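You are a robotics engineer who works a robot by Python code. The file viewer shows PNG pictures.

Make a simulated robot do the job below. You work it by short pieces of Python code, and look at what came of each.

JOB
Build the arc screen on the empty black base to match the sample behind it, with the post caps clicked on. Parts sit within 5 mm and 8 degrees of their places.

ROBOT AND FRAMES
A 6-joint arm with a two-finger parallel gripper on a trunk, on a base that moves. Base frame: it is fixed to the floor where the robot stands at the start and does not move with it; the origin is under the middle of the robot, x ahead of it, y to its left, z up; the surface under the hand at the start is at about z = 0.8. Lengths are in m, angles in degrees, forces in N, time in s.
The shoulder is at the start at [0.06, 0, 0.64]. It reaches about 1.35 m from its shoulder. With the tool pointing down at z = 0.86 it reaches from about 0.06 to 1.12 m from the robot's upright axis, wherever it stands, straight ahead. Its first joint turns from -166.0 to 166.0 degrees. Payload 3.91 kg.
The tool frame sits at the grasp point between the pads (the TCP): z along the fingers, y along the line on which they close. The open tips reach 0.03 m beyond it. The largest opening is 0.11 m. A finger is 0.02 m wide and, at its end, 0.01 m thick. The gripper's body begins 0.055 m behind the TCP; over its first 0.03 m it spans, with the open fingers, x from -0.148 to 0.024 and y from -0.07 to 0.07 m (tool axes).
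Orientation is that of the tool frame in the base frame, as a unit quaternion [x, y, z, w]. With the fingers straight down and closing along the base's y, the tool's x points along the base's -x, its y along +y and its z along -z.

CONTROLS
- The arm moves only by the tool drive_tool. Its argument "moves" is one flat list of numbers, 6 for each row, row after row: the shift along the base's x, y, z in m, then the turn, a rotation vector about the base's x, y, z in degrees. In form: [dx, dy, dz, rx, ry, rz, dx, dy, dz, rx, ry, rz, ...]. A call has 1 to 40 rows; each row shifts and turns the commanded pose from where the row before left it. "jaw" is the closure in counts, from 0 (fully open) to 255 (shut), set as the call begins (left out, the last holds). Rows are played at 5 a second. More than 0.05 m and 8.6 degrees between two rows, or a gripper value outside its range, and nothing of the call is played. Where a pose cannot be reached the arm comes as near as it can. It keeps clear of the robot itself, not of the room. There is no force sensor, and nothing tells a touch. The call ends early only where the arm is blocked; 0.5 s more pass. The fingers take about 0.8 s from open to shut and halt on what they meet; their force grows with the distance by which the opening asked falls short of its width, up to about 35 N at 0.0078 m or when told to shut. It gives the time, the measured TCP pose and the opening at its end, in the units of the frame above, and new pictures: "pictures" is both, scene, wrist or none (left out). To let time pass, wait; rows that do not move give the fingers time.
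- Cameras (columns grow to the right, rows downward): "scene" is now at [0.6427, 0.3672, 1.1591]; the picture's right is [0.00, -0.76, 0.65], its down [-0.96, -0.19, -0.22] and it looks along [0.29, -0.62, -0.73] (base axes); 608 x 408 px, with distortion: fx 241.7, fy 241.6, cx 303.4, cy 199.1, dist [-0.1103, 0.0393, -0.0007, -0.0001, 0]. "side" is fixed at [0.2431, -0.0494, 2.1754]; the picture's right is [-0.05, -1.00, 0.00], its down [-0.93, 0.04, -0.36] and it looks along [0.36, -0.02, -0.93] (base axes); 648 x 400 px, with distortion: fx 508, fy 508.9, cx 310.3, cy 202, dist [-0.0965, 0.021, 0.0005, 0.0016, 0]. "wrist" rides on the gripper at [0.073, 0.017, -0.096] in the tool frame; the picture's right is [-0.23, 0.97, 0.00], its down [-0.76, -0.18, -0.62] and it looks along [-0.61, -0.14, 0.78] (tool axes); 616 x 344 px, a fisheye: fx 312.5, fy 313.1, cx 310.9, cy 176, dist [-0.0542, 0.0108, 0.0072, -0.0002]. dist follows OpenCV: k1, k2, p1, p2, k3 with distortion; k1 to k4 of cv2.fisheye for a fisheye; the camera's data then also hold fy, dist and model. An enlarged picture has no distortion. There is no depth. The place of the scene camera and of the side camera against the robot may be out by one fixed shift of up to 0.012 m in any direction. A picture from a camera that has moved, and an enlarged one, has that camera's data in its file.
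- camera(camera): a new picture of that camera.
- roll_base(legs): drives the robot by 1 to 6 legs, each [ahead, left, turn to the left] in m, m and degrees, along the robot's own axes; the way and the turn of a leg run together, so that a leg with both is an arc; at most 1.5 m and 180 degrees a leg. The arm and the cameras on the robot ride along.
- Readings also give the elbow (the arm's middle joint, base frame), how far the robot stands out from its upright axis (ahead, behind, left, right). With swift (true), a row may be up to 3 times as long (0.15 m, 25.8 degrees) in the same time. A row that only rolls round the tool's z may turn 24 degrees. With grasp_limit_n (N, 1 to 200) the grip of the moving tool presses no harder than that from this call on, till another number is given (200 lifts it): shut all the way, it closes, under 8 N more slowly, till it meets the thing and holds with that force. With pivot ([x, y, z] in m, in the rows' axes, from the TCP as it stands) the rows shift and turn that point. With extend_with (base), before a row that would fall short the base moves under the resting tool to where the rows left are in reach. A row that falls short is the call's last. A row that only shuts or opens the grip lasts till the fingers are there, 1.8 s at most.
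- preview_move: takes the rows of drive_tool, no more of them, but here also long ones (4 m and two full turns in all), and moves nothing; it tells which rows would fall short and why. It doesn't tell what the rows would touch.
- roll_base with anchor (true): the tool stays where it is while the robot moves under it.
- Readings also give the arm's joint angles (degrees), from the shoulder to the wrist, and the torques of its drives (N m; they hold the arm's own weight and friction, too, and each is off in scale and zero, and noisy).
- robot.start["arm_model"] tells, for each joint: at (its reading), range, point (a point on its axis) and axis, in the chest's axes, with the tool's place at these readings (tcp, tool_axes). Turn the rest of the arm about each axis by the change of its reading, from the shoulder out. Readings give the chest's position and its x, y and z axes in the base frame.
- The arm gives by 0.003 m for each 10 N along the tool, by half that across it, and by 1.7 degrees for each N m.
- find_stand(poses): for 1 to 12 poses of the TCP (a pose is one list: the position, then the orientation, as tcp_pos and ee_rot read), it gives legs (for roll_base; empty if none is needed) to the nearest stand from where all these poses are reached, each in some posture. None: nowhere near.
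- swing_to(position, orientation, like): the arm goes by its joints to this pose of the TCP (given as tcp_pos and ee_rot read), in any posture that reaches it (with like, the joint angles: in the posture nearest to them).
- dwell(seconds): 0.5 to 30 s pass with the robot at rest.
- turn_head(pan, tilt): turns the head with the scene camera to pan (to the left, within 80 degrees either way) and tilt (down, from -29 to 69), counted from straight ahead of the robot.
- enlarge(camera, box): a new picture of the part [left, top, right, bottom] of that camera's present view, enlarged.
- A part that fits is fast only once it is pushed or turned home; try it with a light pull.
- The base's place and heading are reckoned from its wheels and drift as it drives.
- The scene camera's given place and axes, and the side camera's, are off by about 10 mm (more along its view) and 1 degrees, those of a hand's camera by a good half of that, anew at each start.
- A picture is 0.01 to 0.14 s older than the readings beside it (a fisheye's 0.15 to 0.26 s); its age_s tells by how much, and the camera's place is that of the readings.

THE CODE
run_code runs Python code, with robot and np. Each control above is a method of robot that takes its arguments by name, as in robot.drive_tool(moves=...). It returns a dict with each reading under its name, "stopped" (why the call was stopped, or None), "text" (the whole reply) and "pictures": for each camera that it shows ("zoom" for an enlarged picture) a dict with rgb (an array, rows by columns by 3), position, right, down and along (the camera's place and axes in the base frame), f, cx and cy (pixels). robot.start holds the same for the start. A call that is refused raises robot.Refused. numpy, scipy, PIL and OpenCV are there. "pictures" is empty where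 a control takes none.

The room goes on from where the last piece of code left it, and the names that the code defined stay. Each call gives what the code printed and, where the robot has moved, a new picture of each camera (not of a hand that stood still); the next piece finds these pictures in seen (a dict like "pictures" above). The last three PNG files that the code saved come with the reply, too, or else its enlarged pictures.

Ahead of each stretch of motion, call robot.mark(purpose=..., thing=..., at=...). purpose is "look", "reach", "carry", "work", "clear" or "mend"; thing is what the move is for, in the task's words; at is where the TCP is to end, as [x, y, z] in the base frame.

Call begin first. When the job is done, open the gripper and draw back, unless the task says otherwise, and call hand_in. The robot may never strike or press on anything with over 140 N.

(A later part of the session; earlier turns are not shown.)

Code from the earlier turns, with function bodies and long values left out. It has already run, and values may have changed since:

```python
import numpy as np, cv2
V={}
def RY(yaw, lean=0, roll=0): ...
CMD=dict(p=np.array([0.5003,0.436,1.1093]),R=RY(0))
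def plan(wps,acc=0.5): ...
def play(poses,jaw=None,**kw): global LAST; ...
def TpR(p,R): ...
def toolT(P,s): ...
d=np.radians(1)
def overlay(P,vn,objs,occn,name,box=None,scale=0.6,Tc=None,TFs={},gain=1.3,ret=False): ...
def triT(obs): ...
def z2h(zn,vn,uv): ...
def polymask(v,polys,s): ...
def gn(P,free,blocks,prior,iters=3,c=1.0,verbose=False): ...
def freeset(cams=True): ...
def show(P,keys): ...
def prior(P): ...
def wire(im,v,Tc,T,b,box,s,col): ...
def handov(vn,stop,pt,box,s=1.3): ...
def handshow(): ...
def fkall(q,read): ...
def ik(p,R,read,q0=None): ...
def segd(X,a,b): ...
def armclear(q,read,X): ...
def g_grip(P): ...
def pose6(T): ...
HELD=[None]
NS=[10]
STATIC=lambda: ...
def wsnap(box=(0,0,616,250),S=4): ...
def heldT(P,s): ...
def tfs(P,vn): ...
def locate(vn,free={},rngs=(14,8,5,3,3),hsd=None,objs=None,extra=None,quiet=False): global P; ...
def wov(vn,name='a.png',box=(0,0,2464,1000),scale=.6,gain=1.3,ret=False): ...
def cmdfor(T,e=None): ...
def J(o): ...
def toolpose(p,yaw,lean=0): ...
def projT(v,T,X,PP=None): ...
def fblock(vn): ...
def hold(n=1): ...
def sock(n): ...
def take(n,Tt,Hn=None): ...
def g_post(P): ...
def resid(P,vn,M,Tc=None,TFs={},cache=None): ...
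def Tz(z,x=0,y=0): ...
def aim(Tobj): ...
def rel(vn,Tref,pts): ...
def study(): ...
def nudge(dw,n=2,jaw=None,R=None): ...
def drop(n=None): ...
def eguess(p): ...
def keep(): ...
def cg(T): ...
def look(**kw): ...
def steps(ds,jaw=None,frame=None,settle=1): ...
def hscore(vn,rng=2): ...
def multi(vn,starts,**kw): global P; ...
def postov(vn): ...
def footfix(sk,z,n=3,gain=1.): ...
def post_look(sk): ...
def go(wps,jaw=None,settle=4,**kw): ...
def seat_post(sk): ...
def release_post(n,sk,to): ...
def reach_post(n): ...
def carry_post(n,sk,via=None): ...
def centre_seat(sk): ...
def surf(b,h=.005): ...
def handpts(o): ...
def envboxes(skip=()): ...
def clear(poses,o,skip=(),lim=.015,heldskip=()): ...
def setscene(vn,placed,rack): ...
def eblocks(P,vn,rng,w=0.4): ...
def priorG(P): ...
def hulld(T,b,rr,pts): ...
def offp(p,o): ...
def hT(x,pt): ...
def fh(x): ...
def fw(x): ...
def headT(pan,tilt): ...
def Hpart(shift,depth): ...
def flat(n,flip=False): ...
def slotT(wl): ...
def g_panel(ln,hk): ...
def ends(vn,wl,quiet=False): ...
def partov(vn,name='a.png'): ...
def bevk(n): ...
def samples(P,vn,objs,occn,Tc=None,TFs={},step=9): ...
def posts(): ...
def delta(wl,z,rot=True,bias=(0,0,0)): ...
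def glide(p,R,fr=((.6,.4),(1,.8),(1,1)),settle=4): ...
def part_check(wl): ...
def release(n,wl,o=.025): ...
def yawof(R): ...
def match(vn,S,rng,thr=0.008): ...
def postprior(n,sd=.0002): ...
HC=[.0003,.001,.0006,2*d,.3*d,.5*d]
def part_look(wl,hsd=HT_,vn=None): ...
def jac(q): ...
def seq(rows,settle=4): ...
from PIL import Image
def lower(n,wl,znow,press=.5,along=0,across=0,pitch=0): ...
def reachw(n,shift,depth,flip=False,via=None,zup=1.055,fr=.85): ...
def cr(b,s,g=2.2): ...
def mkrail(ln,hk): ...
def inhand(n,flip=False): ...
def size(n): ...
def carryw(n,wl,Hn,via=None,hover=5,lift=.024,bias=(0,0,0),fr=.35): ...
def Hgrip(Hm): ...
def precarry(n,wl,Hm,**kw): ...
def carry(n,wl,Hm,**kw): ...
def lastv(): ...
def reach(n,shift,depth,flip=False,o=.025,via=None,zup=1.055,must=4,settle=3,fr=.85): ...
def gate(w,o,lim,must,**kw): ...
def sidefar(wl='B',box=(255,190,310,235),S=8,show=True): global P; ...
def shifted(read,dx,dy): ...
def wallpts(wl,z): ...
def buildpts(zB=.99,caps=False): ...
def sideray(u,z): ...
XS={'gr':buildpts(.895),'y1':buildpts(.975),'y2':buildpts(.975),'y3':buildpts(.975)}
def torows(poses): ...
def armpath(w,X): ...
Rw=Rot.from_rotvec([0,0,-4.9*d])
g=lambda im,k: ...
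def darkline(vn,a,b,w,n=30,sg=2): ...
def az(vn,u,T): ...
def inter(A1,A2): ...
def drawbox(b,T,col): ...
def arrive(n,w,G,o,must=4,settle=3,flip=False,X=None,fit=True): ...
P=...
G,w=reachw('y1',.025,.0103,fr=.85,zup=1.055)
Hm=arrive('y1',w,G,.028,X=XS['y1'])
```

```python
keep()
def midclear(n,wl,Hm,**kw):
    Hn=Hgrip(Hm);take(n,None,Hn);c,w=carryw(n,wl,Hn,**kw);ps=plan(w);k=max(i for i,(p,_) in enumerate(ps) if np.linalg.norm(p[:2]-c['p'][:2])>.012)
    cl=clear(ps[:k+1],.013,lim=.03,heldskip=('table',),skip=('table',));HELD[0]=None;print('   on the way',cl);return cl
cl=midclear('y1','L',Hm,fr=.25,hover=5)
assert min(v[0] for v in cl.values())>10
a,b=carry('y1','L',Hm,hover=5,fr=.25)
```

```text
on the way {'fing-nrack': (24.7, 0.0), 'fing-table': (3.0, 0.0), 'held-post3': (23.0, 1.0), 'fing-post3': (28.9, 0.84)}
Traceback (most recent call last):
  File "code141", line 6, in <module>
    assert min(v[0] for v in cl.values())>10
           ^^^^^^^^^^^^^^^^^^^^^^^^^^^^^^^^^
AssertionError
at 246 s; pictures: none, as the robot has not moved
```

```python
a,b=carry('y1','L',Hm,hover=5,fr=.25)
```

```text
t 246.5 tcp [0.8395, 0.0416, 0.8326] err mm [-3.5 -3.7  1.6] deg [ 0.3  -0.11  0.02] open 0.0127 stopped None 
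   q [13.9, 13.7, 0.0, 98.5, 0.3, 67.5, -20.4] tq [0.16, -34.99, 2.33, -26.84, 0.16, -0.01, 0.03]
   clear {'fing-table': (3.0, 0.0), 'held-post1': (1.9, 1.0), 'held-post3': (2.3, 1.0)}
t 251.0 tcp [0.5682, 0.0031, 1.0299] err mm [-3.2 -3.  -0.2] deg [ 0.01 -0.05 -0.  ] open 0.0126 stopped None 
   q [26.5, -12.2, 0.0, 106.2, 0.0, 85.8, -31.5] tq [0.59, -10.76, 2.46, -27.74, 0.24, -0.06, -0.18]
w93 n 988 med 0.31 {'base': '75/0.3', 'nrack': '109/0.4', 'cap1': '24/0.4', 'cap2': '18/0.3', 'g2': '43/0.3', 'g3': '27/0.6', 'r1': '8/1.2', 'r2': '48/0.7', 'gr': '27/0.3', 'k1': '21/0.1', 'k2': '51/0.1', 'k3': '32/0.1', 'y2': '101/0.5', 'y1': '143/0.1', 'post2': '190/0.3', 'post4': '71/0.2'}
  tool err mm [ 0.19  0.89 -0.05] deg [ 0.09 -0.24  0.15] sd [0.12 0.12 0.08 0.03 0.03 0.02]
  held in tool [-24.94  -0.62  20.87] d [0.32 0.03 0.16] [-0.73  0.55 -0.37] sd [0.07 0.11 0.36 0.43 0.32 0.08]
  held in world [ 596.59    8.54 1009.25] [-85.4   -0.55   0.5 ]
  ENDS across near -1.37 far -0.66 | along 0.06 | z near 5.29 far 4.13 yaw,pitch,roll [-0.33 -0.55  0.5 ]
  near post edges (right+/down+ in picture, mm): [('y', 0, 9, -0.05), ('x', 3, 5, -0.05), ('y', 11, 9, -0.11), ('x', 14, 9, -0.04), ('x', 21, 3, -0.05), ('y', 22, 4, -0.65), ('x', 25, 5, 0.2), ('y', 33, 6, -0.14), ('x', 36, 9, 0.02)]
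at 251 s; pictures: scene, wrist, side, a.png
```

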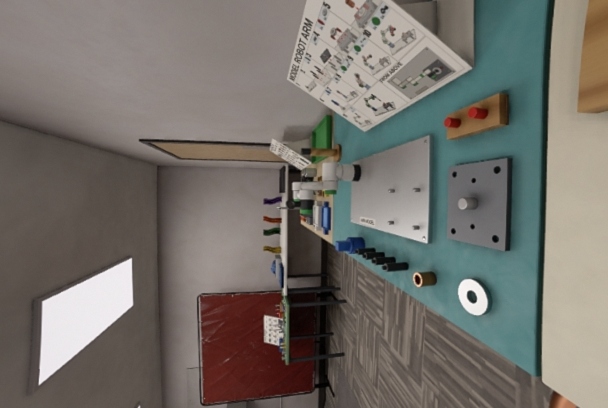

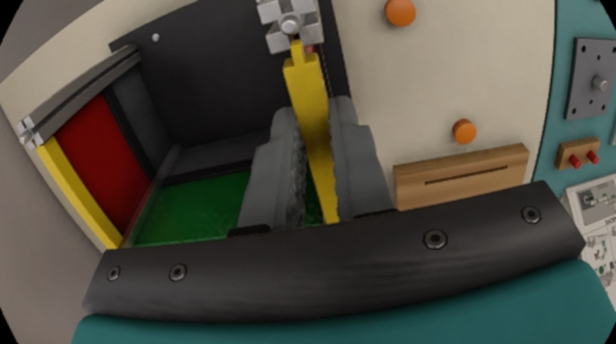

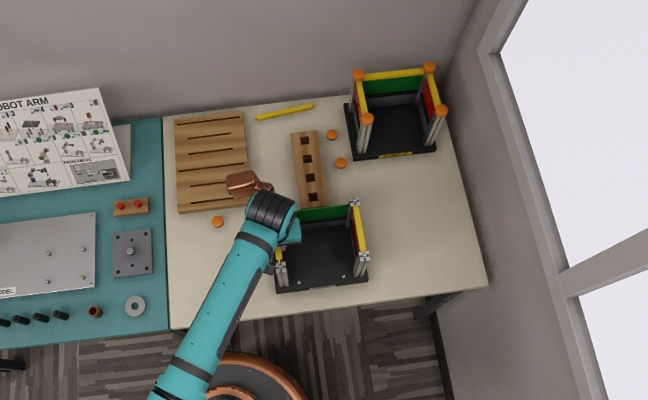

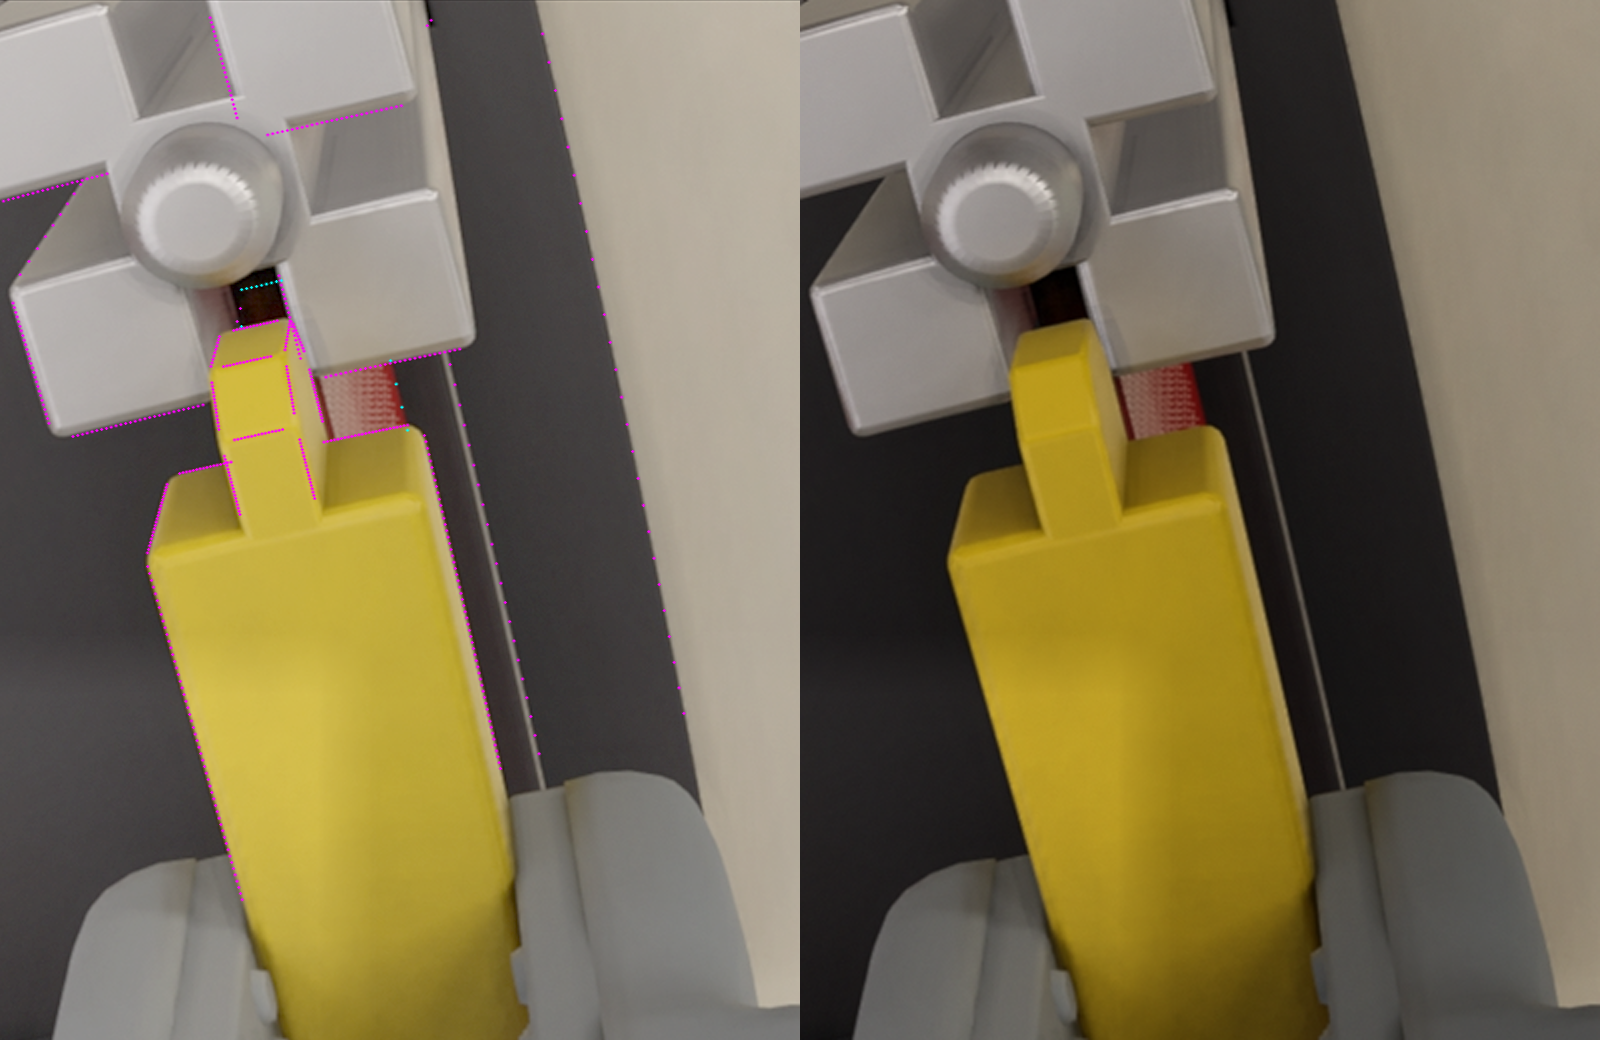

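```python
bx_=(1180,560,1420,920)
A=wov('w93',box=bx_,scale=2.6,gain=1.3,ret=True);B_=cv2.resize(V['w89']['rgb'][bx_[1]:bx_[3],bx_[0]:bx_[2]],(A.shape[1],A.shape[0]),interpolation=cv2.INTER_CUBIC);C_=cv2.resize(V['w93']['rgb'][bx_[1]:bx_[3],bx_[0]:bx_[2]],(A.shape[1],A.shape[0]),interpolation=cv2.INTER_CUBIC)
Image.fromarray(np.hstack([A,C_,B_])).save('a.png')
def yedges(vn,rows):
    im=V[vn]['rgb'].astype(float);out=[]
    for r_ in rows:
        x=im[r_-1:r_+2,1090:1400].mean(0);s=(x[:,0]+x[:,1])/2-x[:,2];s=s/np.maximum(x[:,0],30);m=s>.42;i=np.where(m)[0]
        f=lambda a,b:a+(b-a)*(.42-s[a])/(s[b]-s[a])+1090
        out.append((r_,round(f(i[0]-1,i[0]),1),round(f(i[-1],i[-1]+1),1)) if len(i) else None)
    return out
for vn in['w89','w93']: print(vn,yedges(vn,[300,350,400,440,700,750,800,850,880]))
```

```text
w89 [(300, np.float64(1134.7), np.float64(1290.8)), (350, np.float64(1149.5), np.float64(1302.6)), (400, np.float64(1164.2), np.float64(1314.1)), (440, np.float64(1174.8), np.float64(1318.5)), (700, np.float64(1252.1), np.float64(1336.3)), (750, np.float64(1266.7), np.float64(1342.3)), (800, np.float64(1281.2), np.float64(1351.0)), (850, np.float64(1295.6), np.float64(1348.5)), (880, np.float64(1304.3), np.float64(1358.2))]
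w93 [(300, np.float64(1136.6), np.float64(1292.1)), (350, np.float64(1151.2), np.float64(1303.3)), (400, np.float64(1165.4), np.float64(1314.7)), (440, np.float64(1177.7), np.float64(1317.7)), (700, np.float64(1250.2), np.float64(1336.4)), (750, np.float64(1264.2), np.float64(1342.6)), (800, np.float64(1278.2), np.float64(1351.2)), (850, np.float64(1292.2), np.float64(1348.8)), (880, np.float64(1220.7), np.float64(1358.3))]
at 251 s; pictures: a.png
```

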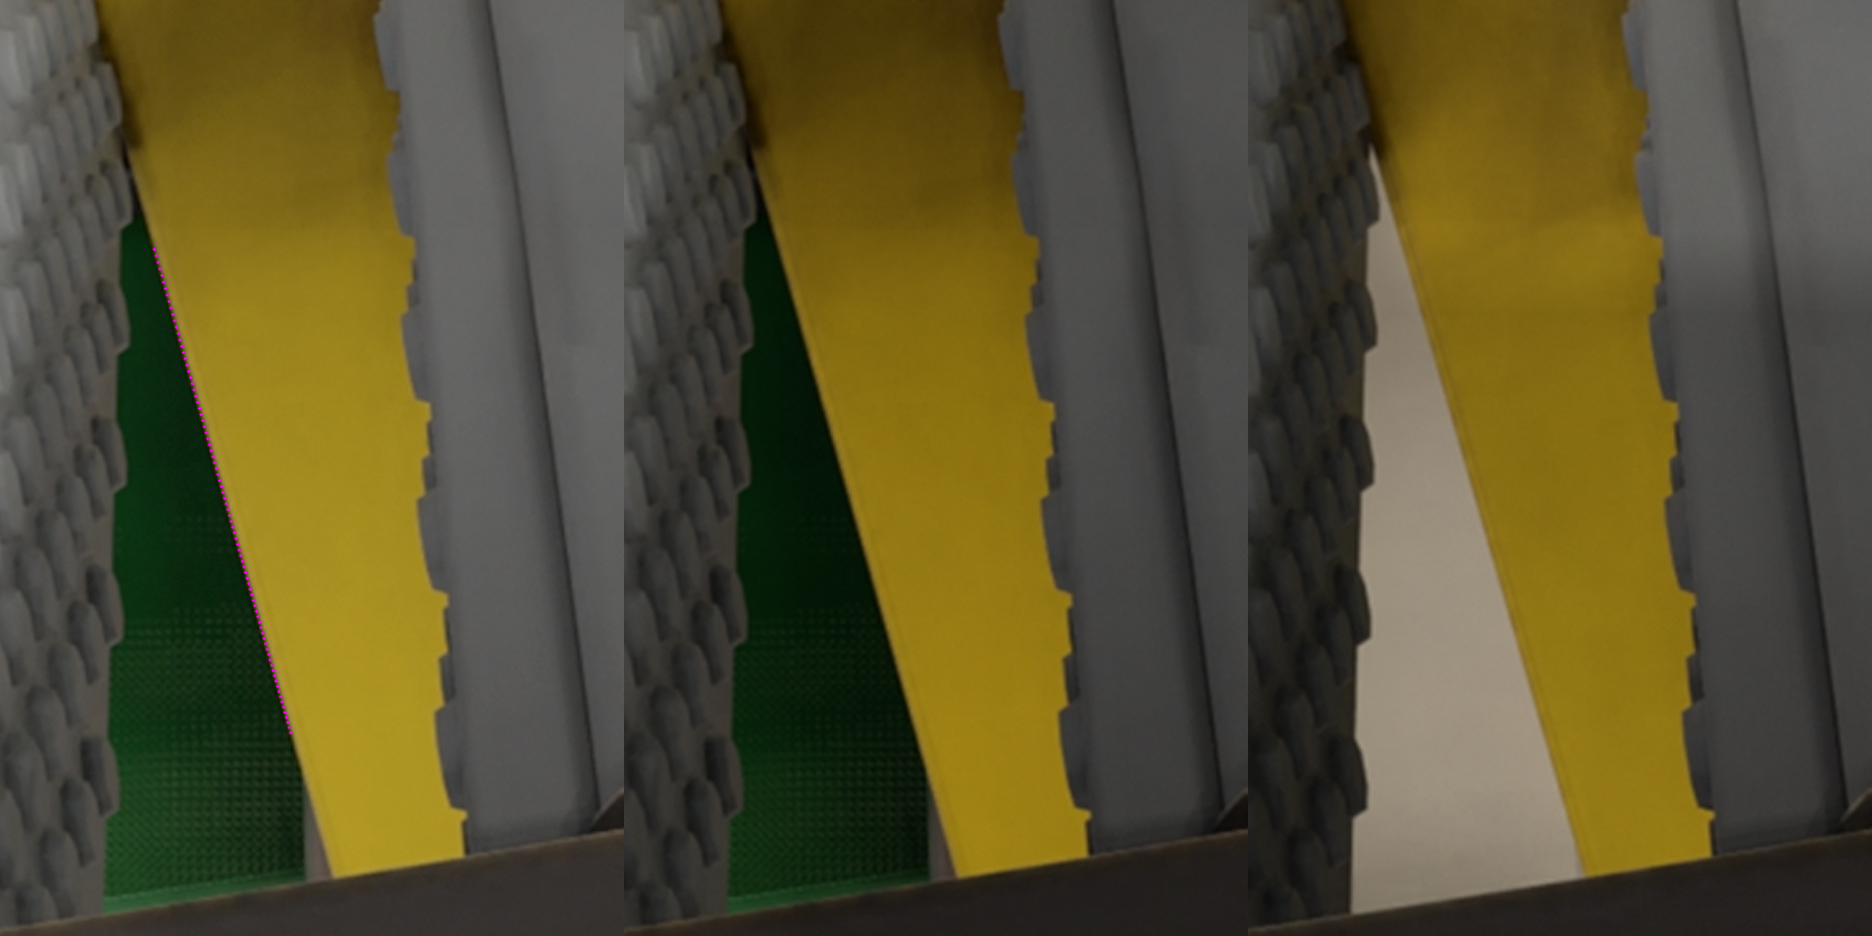

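```python
r=seq([(0,-.55,-1.3,0,0,.25),(0,-.35,-1.3,0,0,.15),(0,0,-.6,0,0,0)],settle=4)
a,b=part_look('L')
```

```text
t 252.5 tcp [0.5692, 0.0012, 1.028] err mm [-2.2 -4.   1.1] deg [ 0.01 -0.05  0.17] open 0.0126 stopped None 
   q [26.6, -12.2, 0.0, 106.4, -0.1, 85.6, -32.2] tq [0.6, -11.31, 2.43, -27.33, 0.19, -0.15, -0.1]
w94 n 971 med 0.32 {'base': '75/0.1', 'nrack': '108/0.5', 'cap1': '24/0.4', 'cap2': '19/0.3', 'g2': '43/0.2', 'g3': '26/0.8', 'r1': '20/0.5', 'r2': '49/0.7', 'gr': '26/0.4', 'k2': '51/0.2', 'k3': '31/0.1', 'y2': '101/0.5', 'y1': '144/0.2', 'post2': '184/0.3', 'post4': '70/0.2'}
  tool err mm [0.1  0.18 0.91] deg [ 0.16 -0.17  0.25] sd [0.12 0.13 0.08 0.03 0.03 0.02]
  held in tool [-24.93  -0.6   20.85] d [0.3  0.02 0.19] [-0.76  0.55 -0.32] sd [0.05 0.06 0.18 0.14 0.09 0.05]
  held in world [ 596.46    7.2  1007.01] [-84.85  -0.63   0.58]
  ENDS across near 0.52 far 0.06 | along -0.21 | z near 3.14 far 1.80 yaw,pitch,roll [ 0.22 -0.63  0.58]
  near post edges (right+/down+ in picture, mm): [('y', 0, 9, -0.06), ('x', 1, 9, -0.15), ('x', 3, 6, -0.24), ('x', 10, 11, 0.0), ('y', 11, 7, -0.11), ('x', 14, 9, -0.18), ('x', 21, 3, -0.15), ('y', 22, 4, -0.65), ('x', 23, 4, 0.01), ('x', 25, 6, 0.05), ('y', 33, 5, -0.15), ('x', 36, 9, -0.14)]
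at 253 s; pictures: scene, wrist, side, a.png
```

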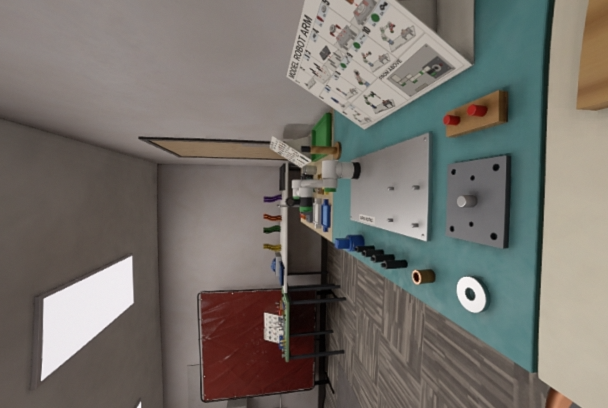

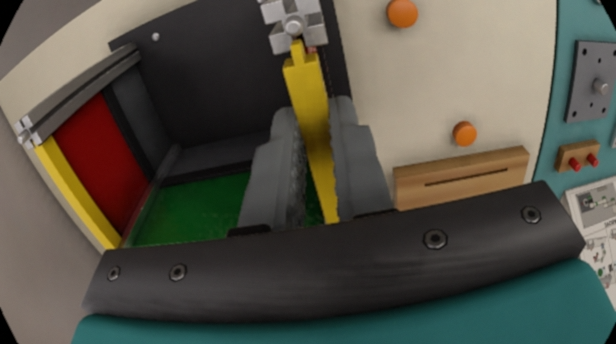

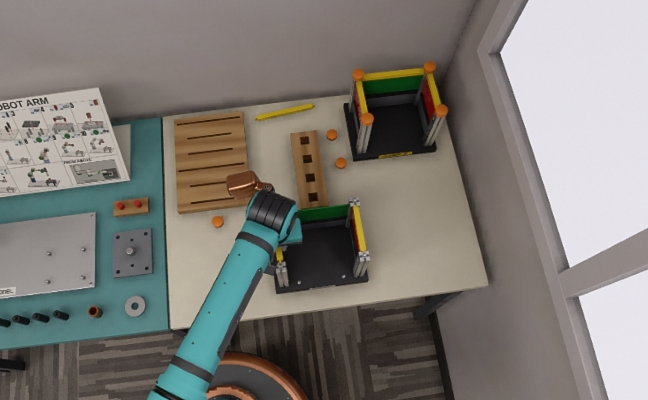

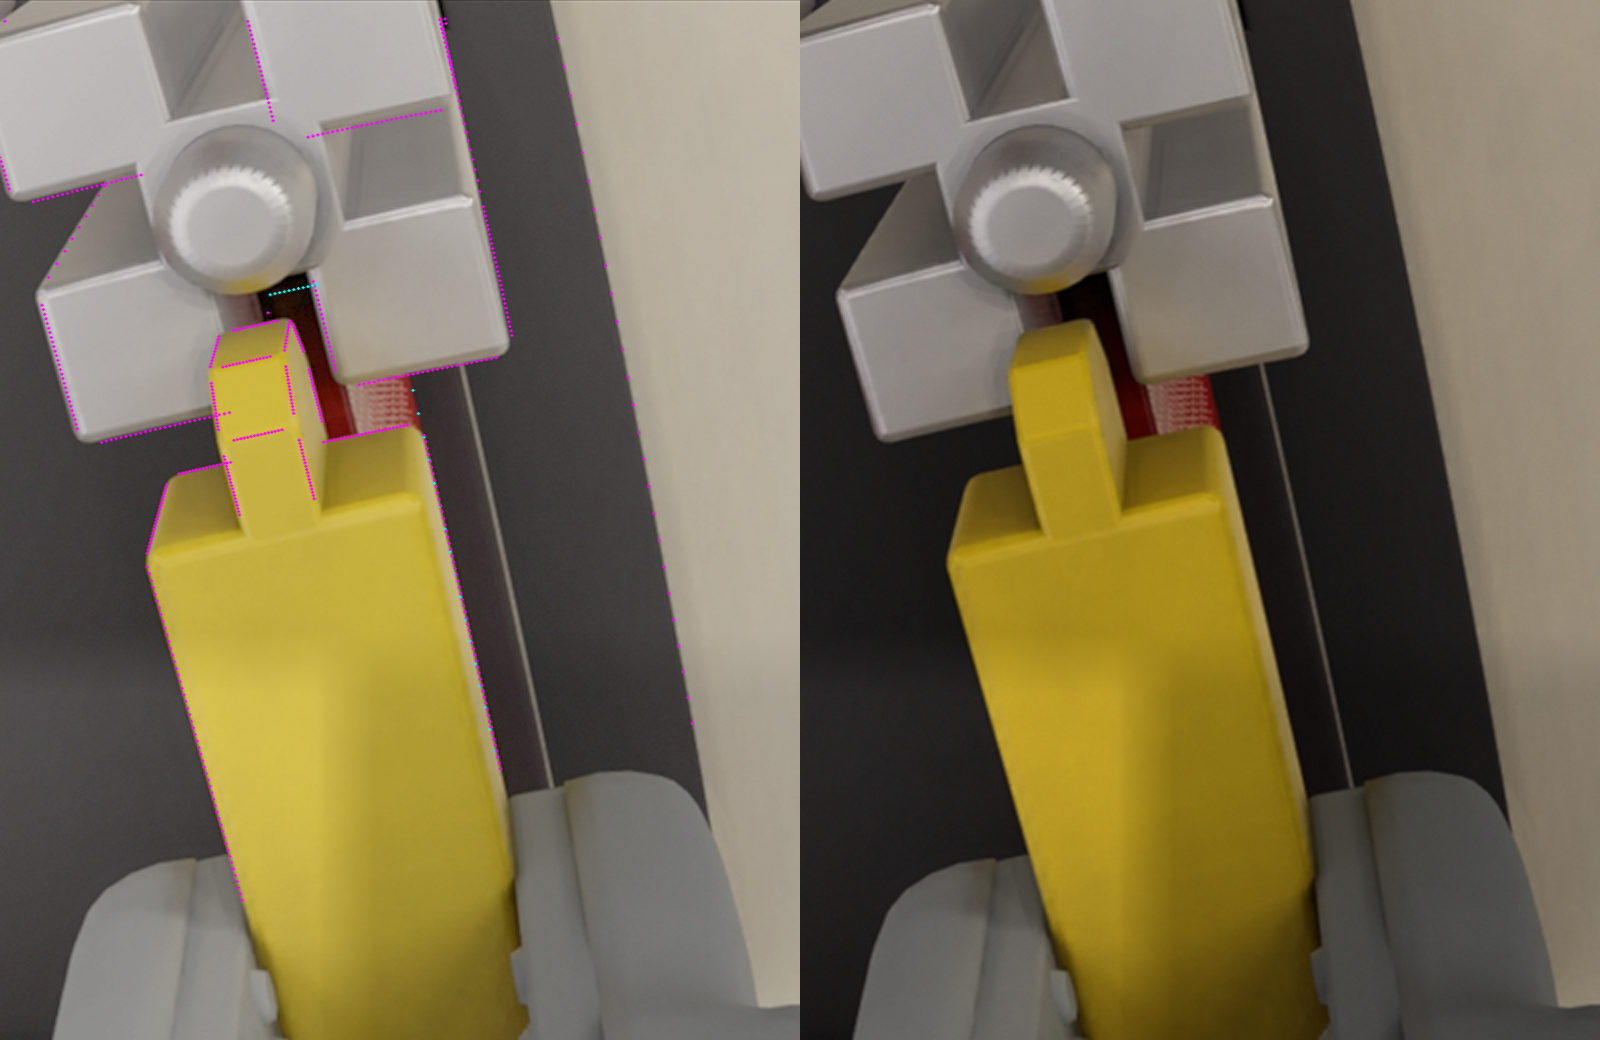

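```python
keep()
r=seq([(0,.1,-3.4,0,0,0),(0,0,-1.8,0,0,0)],settle=3)
a,b=part_look('L',hsd=HC)
```

```text
t 253.6 tcp [0.5671, 0.0018, 1.023] err mm [-4.3 -3.5  1.3] deg [ 0.01 -0.05  0.17] open 0.0126 stopped None 
   q [26.6, -12.1, 0.0, 106.9, 0.0, 85.1, -32.1] tq [0.08, -10.43, 2.64, -28.08, 0.05, -0.07, -0.02]
w95 n 972 med 0.33 {'base': '74/0.1', 'nrack': '107/0.5', 'cap1': '24/0.4', 'cap2': '19/0.3', 'g2': '43/0.2', 'g3': '27/0.6', 'r1': '20/1.4', 'r2': '49/0.7', 'gr': '27/0.5', 'k2': '53/0.1', 'k3': '33/0.1', 'y2': '96/0.6', 'y1': '143/0.2', 'post2': '190/0.4', 'post4': '67/0.2'}
  tool err mm [0.4  0.02 0.95] deg [ 0.19 -0.16  0.24] sd [0.11 0.14 0.08 0.03 0.03 0.02]
  held in tool [-24.9   -0.58  20.85] d [ 0.28 -0.01  0.19] [-1.1   0.51 -0.34] sd [0.08 0.12 0.44 0.41 0.23 0.08]
  held in world [ 596.72    7.15 1001.85] [-84.87  -0.98   0.55]
  ENDS across near 0.57 far 0.16 | along -0.03 | z near -1.64 far -3.74 yaw,pitch,roll [ 0.19 -0.98  0.55]
  near post edges (right+/down+ in picture, mm): [('y', 0, 8, -0.05), ('x', 1, 8, -0.33), ('x', 3, 6, -0.46), ('x', 10, 11, -0.07), ('y', 11, 8, -0.12), ('x', 14, 9, -0.4), ('x', 21, 3, -0.25), ('x', 23, 5, -0.09), ('x', 25, 6, -0.18), ('y', 33, 4, -0.15), ('x', 36, 8, -0.36)]
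at 254 s; pictures: scene, wrist, side, a.png
```

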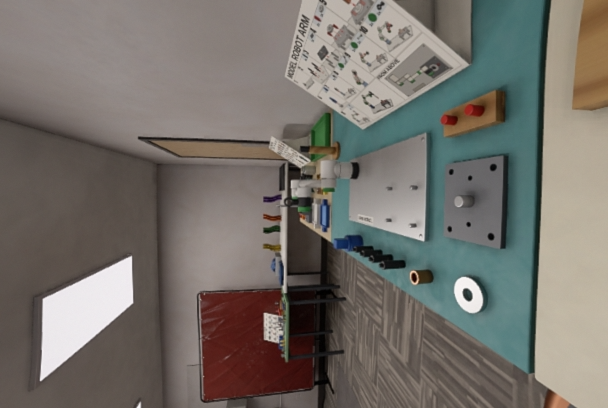

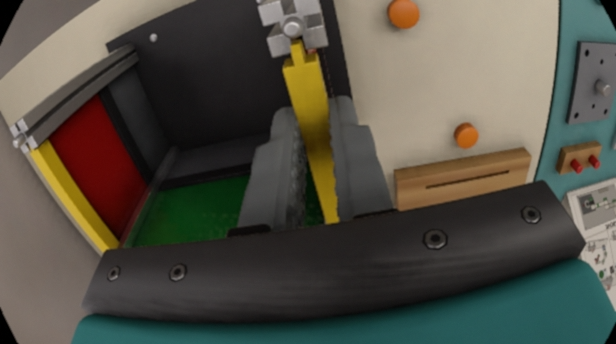

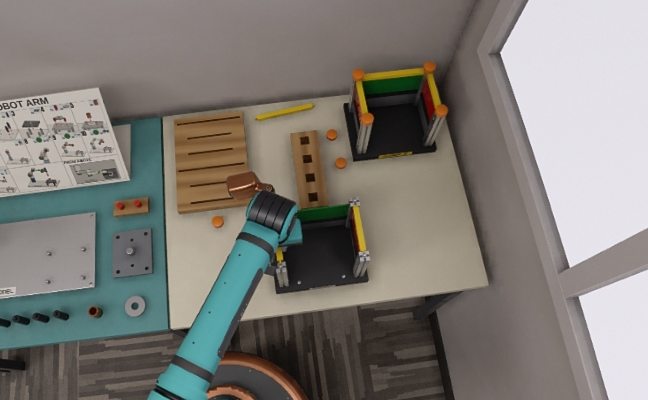

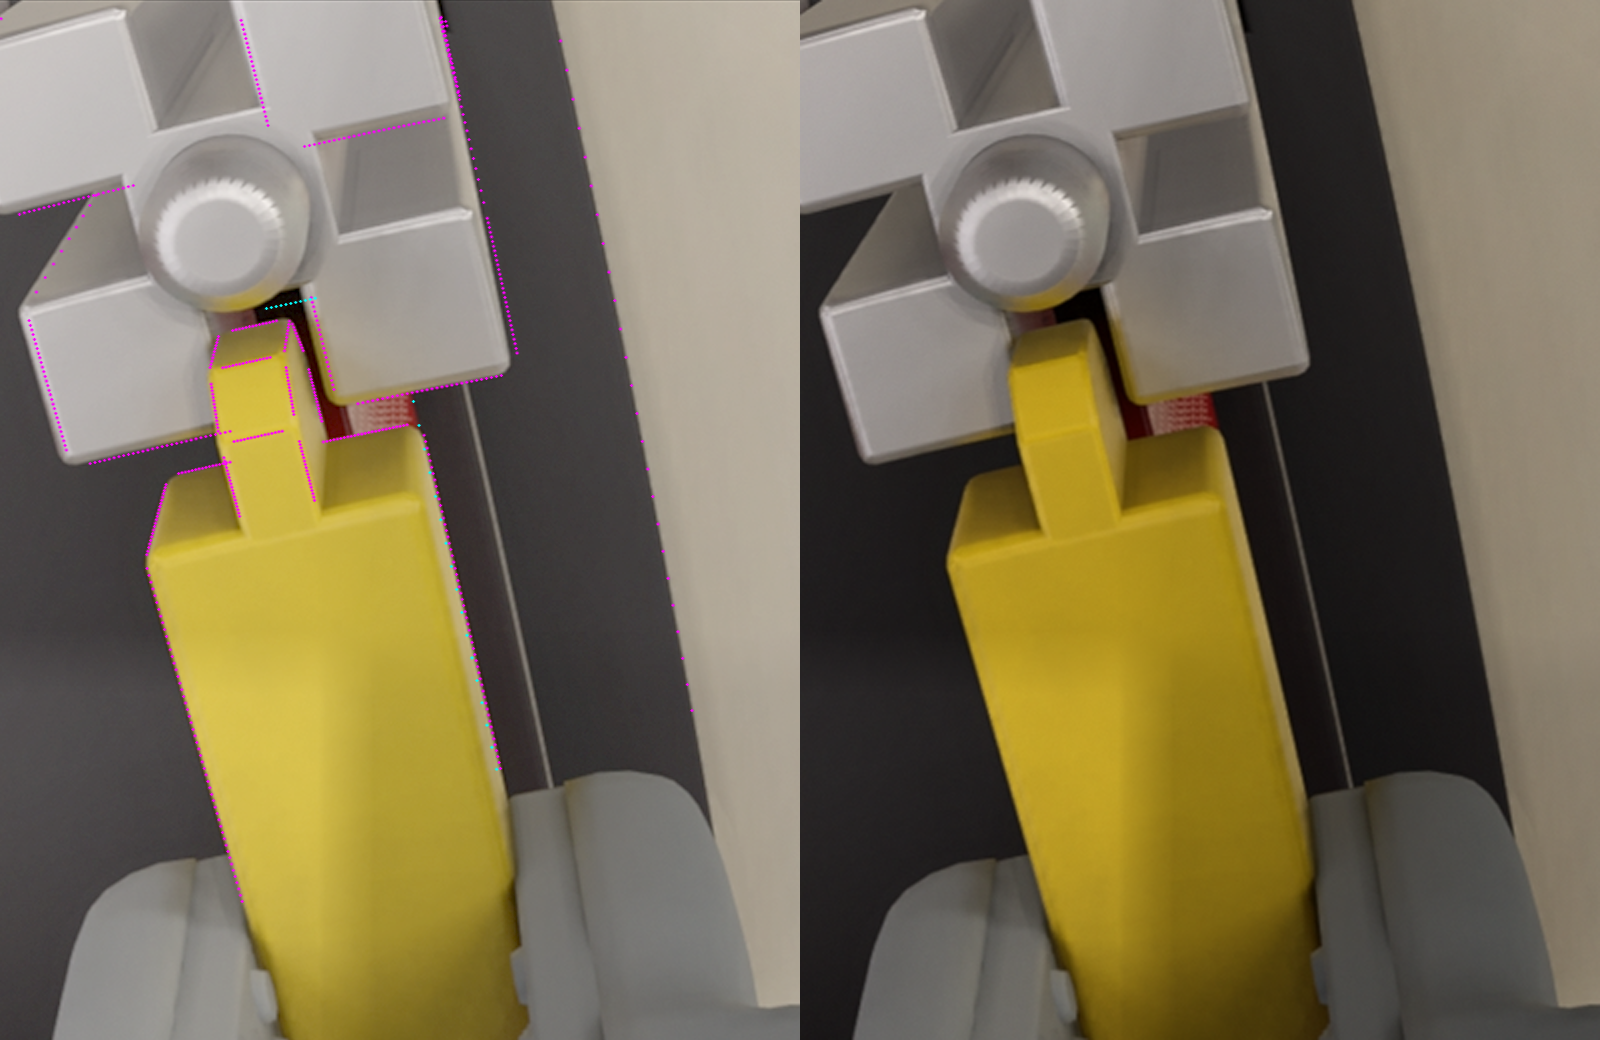

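```python
a,b=lower('y1','L',-2.6,press=.4,across=-.2)
```

```text
clear {'fing-r1': (5.6, 1.0)}
t 254.9 tcp [0.5689, 0.003, 1.0108] err mm [-2.5 -2.5  1.9] deg [ 0.01 -0.05  0.17] open 0.0126 stopped None 
   q [26.5, -12.2, 0.0, 108.2, -0.1, 83.8, -32.0] tq [0.28, -10.92, 2.16, -27.85, 0.26, -0.04, -0.08]
w96 n 967 med 0.32 {'base': '77/0.2', 'nrack': '98/0.4', 'cap1': '24/0.4', 'cap2': '21/0.3', 'g2': '44/0.3', 'g3': '27/0.7', 'r2': '49/0.6', 'gr': '28/0.4', 'k1': '15/1.1', 'k2': '53/0.2', 'k3': '34/0.1', 'y2': '89/0.8', 'y1': '103/0.1', 'post1': '61/0.4', 'post2': '184/0.3', 'post4': '60/0.2'}
  tool err mm [0.41 0.88 1.4 ] deg [ 0.13 -0.17  0.21] sd [0.04 0.04 0.07 0.01 0.02 0.01]
  held in tool [-24.85  -0.57  20.88] d [ 0.27 -0.06  0.16] [-1.09  0.5  -0.29] sd [0.05 0.1  0.18 0.14 0.09 0.05]
  held in world [596.67   8.18 989.47] [-84.86  -0.97   0.49]
  ENDS across near -0.43 far -0.87 | along 0.01 | z near -14.04 far -16.09 yaw,pitch,roll [ 0.2  -0.97  0.49]
   aim z -15.3
at 255 s; pictures: scene, wrist, side, a.png
```

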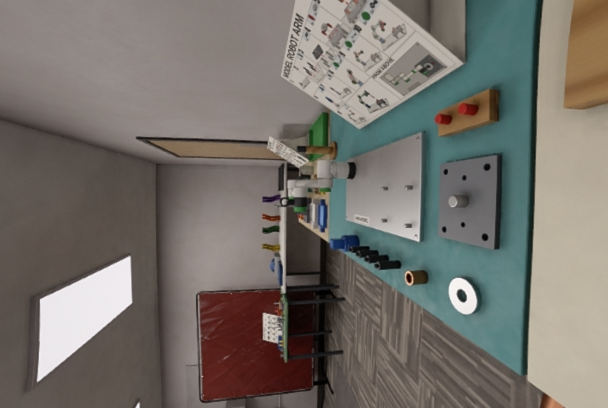

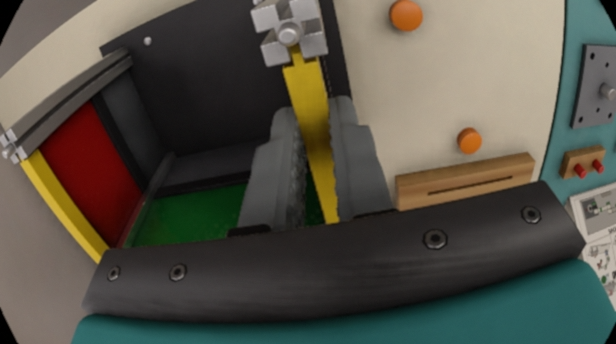

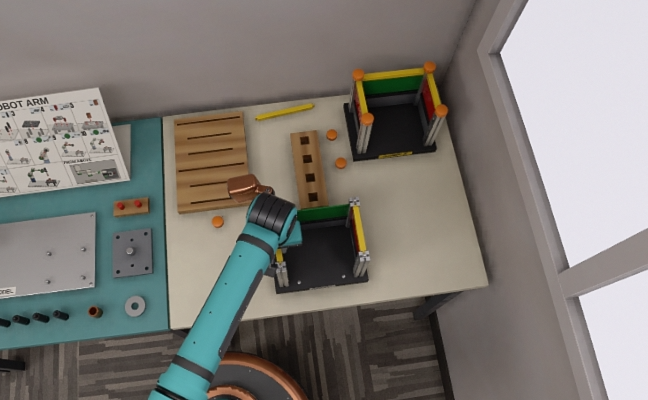

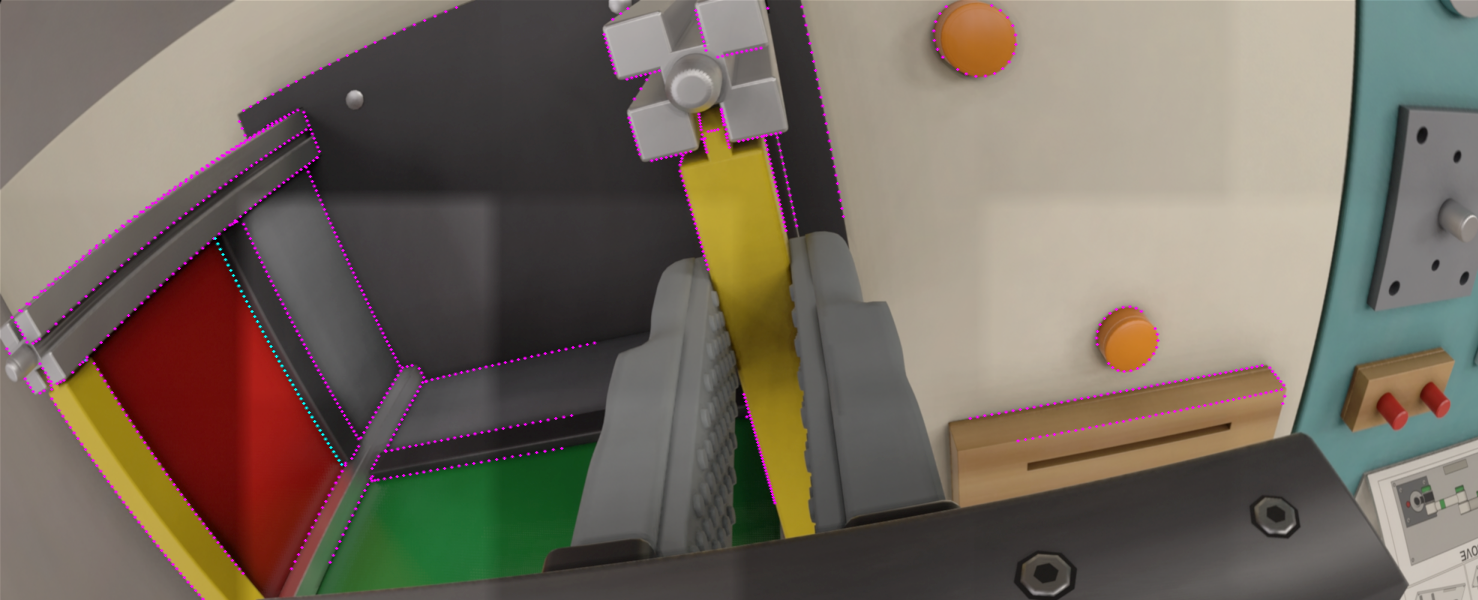

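```python
release('y1','L',o=.028)
gp=(flat('y3')@[0,-.054,0,1])[:3];gq=Rw.apply(gp);print(gq)
tq=np.r_[1.042,gq[1],gp[2]+.03-.0105];G=TpR(Rw.inv().apply(tq),RY(94.85));c=cg(G);p0=CMD['p']
w=[dict(p=np.r_[p0[:2],1.06],b=.018,v=.18),dict(p=np.r_[p0[:2]+(c['p'][:2]-p0[:2])*.8,1.06],R=c['R'],b=.06),dict(p=c['p']+[-.004,0,.10],b=.05,v=.16),dict(p=c['p']+[0,0,.03],v=.11),dict(c,v=.08)]
print(len(plan(w)),clear(plan(w),.056,lim=.04));armpath(w,XS['y3'])
print(robot.preview_move(moves=torows(plan(w)))['text'])
```

```text
t 255.5 tcp [0.5688, 0.0035, 1.0108] err mm [-2.6 -2.   1.9] deg [ 0.01 -0.05  0.17] open 0.0281 stopped None 
   q [26.5, -12.2, 0.0, 108.2, -0.1, 83.9, -32.0] tq [0.14, -10.22, 2.14, -27.52, 0.18, -0.08, -0.08]
[ 1.0565 -0.1604  0.8114]
23 {'fing-post1': (27.7, 0.02), 'fing-r1': (26.2, 0.0), 'fing-y1': (21.0, 0.0), 'fing-post3': (28.8, 0.23), 'rail-wall': (9.4, 0.95), 'body-wall': (8.5, 0.95), 'fing-wall': (19.3, 0.95), 'flange-wall': (22.5, 0.95), 'wcam-scap3': (35.9, 0.92), 'wcam-spost3': (36.5, 0.95), 'fing-y3': (4.8, 1.0), 'fing-table': (3.2, 1.0), 'fing-prack': (35.7, 1.0)}
   arm clear: build 47 at 22/23, table edge 42 q end [  17.   38.    0.   62.   -0.   80. -112.]
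every row is in reach
at 256 s; pictures: scene, wrist, side
```

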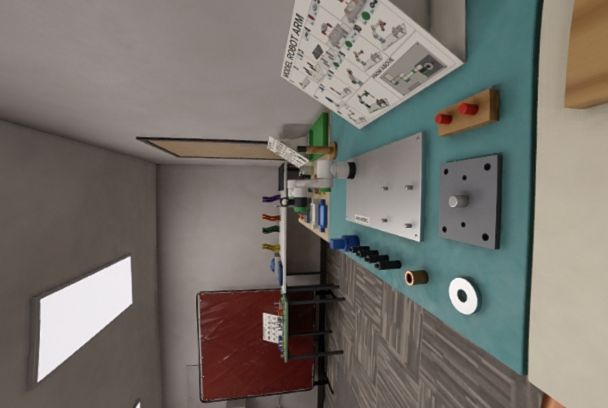

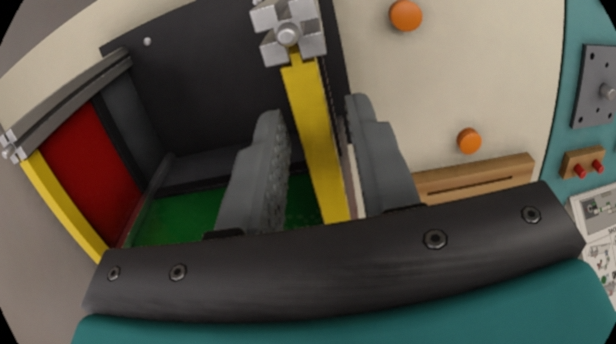

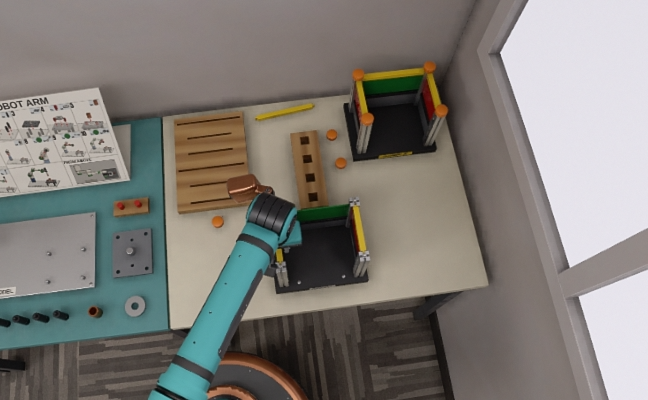

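```python
Hm=arrive('y3',w,G,.060,X=XS['y3'])
print(Rw.apply(toolT(P,NS[0])[:3,3]))
```

```text
clear {'rail-wall': (9.4, 0.95), 'body-wall': (8.5, 0.95), 'fing-table': (3.2, 1.0)}
   arm clear: build 47 at 22/23, table edge 42 q end [  17.   38.    0.   62.   -0.   80. -112.]
t 260.8 tcp [1.0484, -0.0747, 0.8316] err mm [-3.2 -3.5  0.2] deg [0.08 0.21 0.21] open 0.0598 stopped None 
   q [17.6, 37.0, 0.0, 62.2, 0.0, 80.4, -112.6] tq [0.16, -56.01, 2.25, -28.01, 0.19, 0.16, -0.07]
w97 n 246 med 0.24 {'prack': '147/0.2', 'y3': '99/0.3'}
  tool err mm [ 1.11  1.98 -1.08] deg [0.06 0.53 0.35] sd [0.11 0.11 0.21 0.13 0.08 0.06]
o_y3 [1055.9   -17.06  811.38] [11.56  0.    0.  ]
   part in tool [-51.67  -7.79  18.93] yaw 6.64
[ 1.0429 -0.1589  0.8304]
at 261 s; pictures: scene, wrist, side, a.png
```

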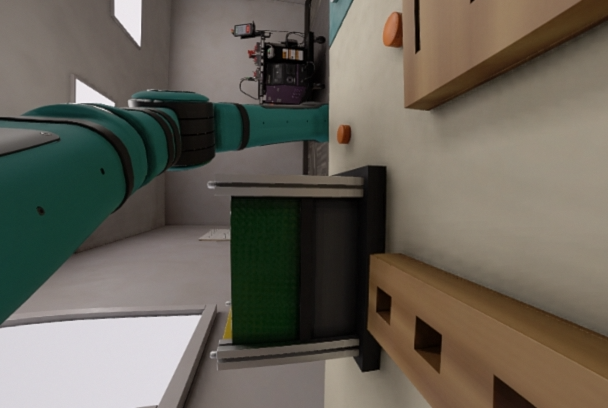

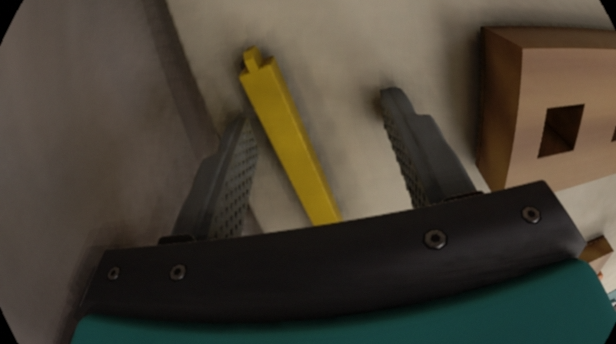

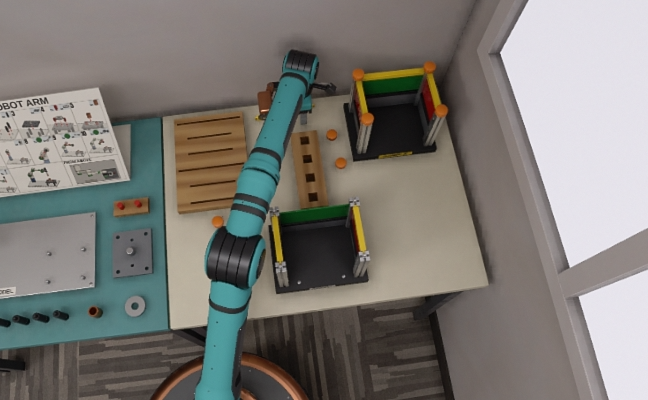

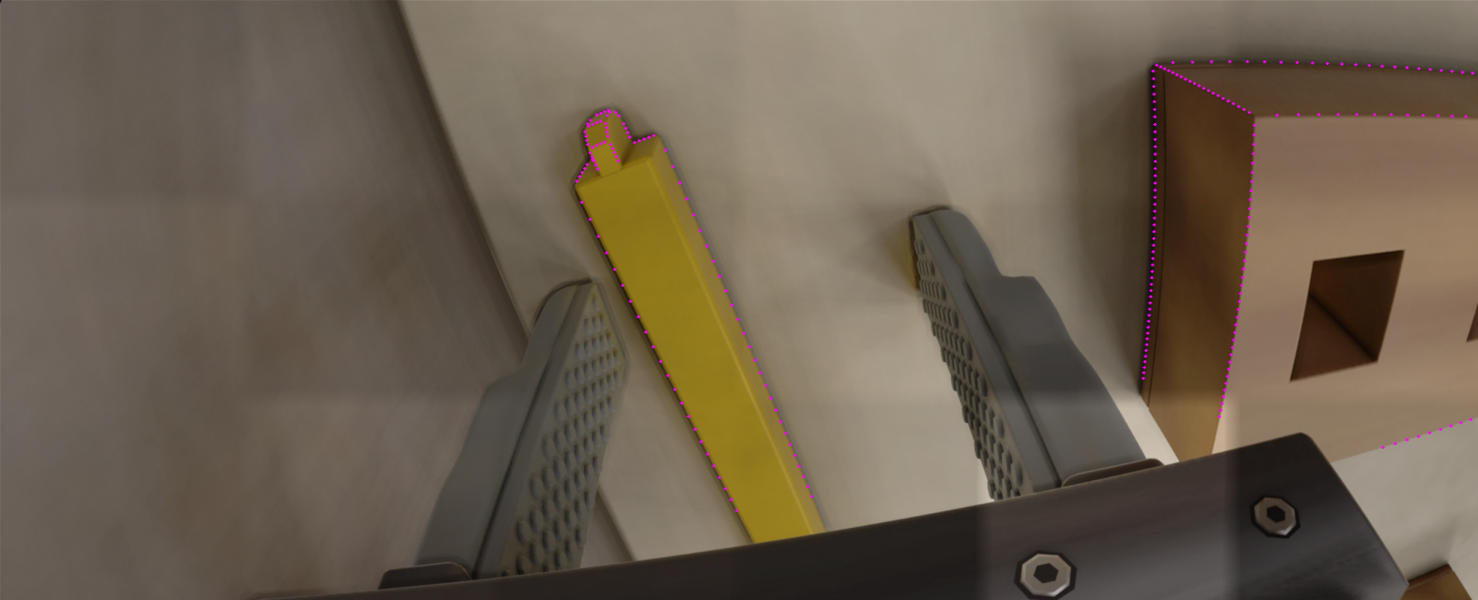

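```python
r=play(hold(),jaw=255)
assert .011<r['opening']<.016
Hn=Hpart(.0522,.03-.0192);Hn[1,3]=-.0003;take('y3',None,Hn)
vn=wsnap();locate(vn,hsd=[.0005,.003,.0004,.5*d,1*d,1*d],rngs=(18,12,8,5,3,3));partov(vn)
```

```text
t 261.6 tcp [1.0482, -0.0746, 0.832] err mm [-3.4 -3.4  0.6] deg [0.08 0.37 0.21] open 0.0129 stopped None 
   q [17.6, 37.1, 0.0, 62.1, 0.0, 80.6, -112.6] tq [0.24, -56.6, 1.38, -27.48, 0.1, 0.1, 0.02]
w98 n 289 med 0.27 {'prack': '159/0.2', 'y3': '130/0.3'}
  tool err mm [ 0.96  1.98 -0.42] deg [0.1  0.6  0.33] sd [0.11 0.12 0.21 0.13 0.08 0.06]
  held in tool [-52.18   0.47  19.38] d [-0.77 -0.02 -0.18] [-0.3  -0.31  0.75] sd [0.1  0.11 0.36 0.34 0.33 0.07]
  held in world [1047.46  -17.25  811.69] [ 5.65 -0.25  0.08]
at 262 s; pictures: scene, wrist, side, a.png
```

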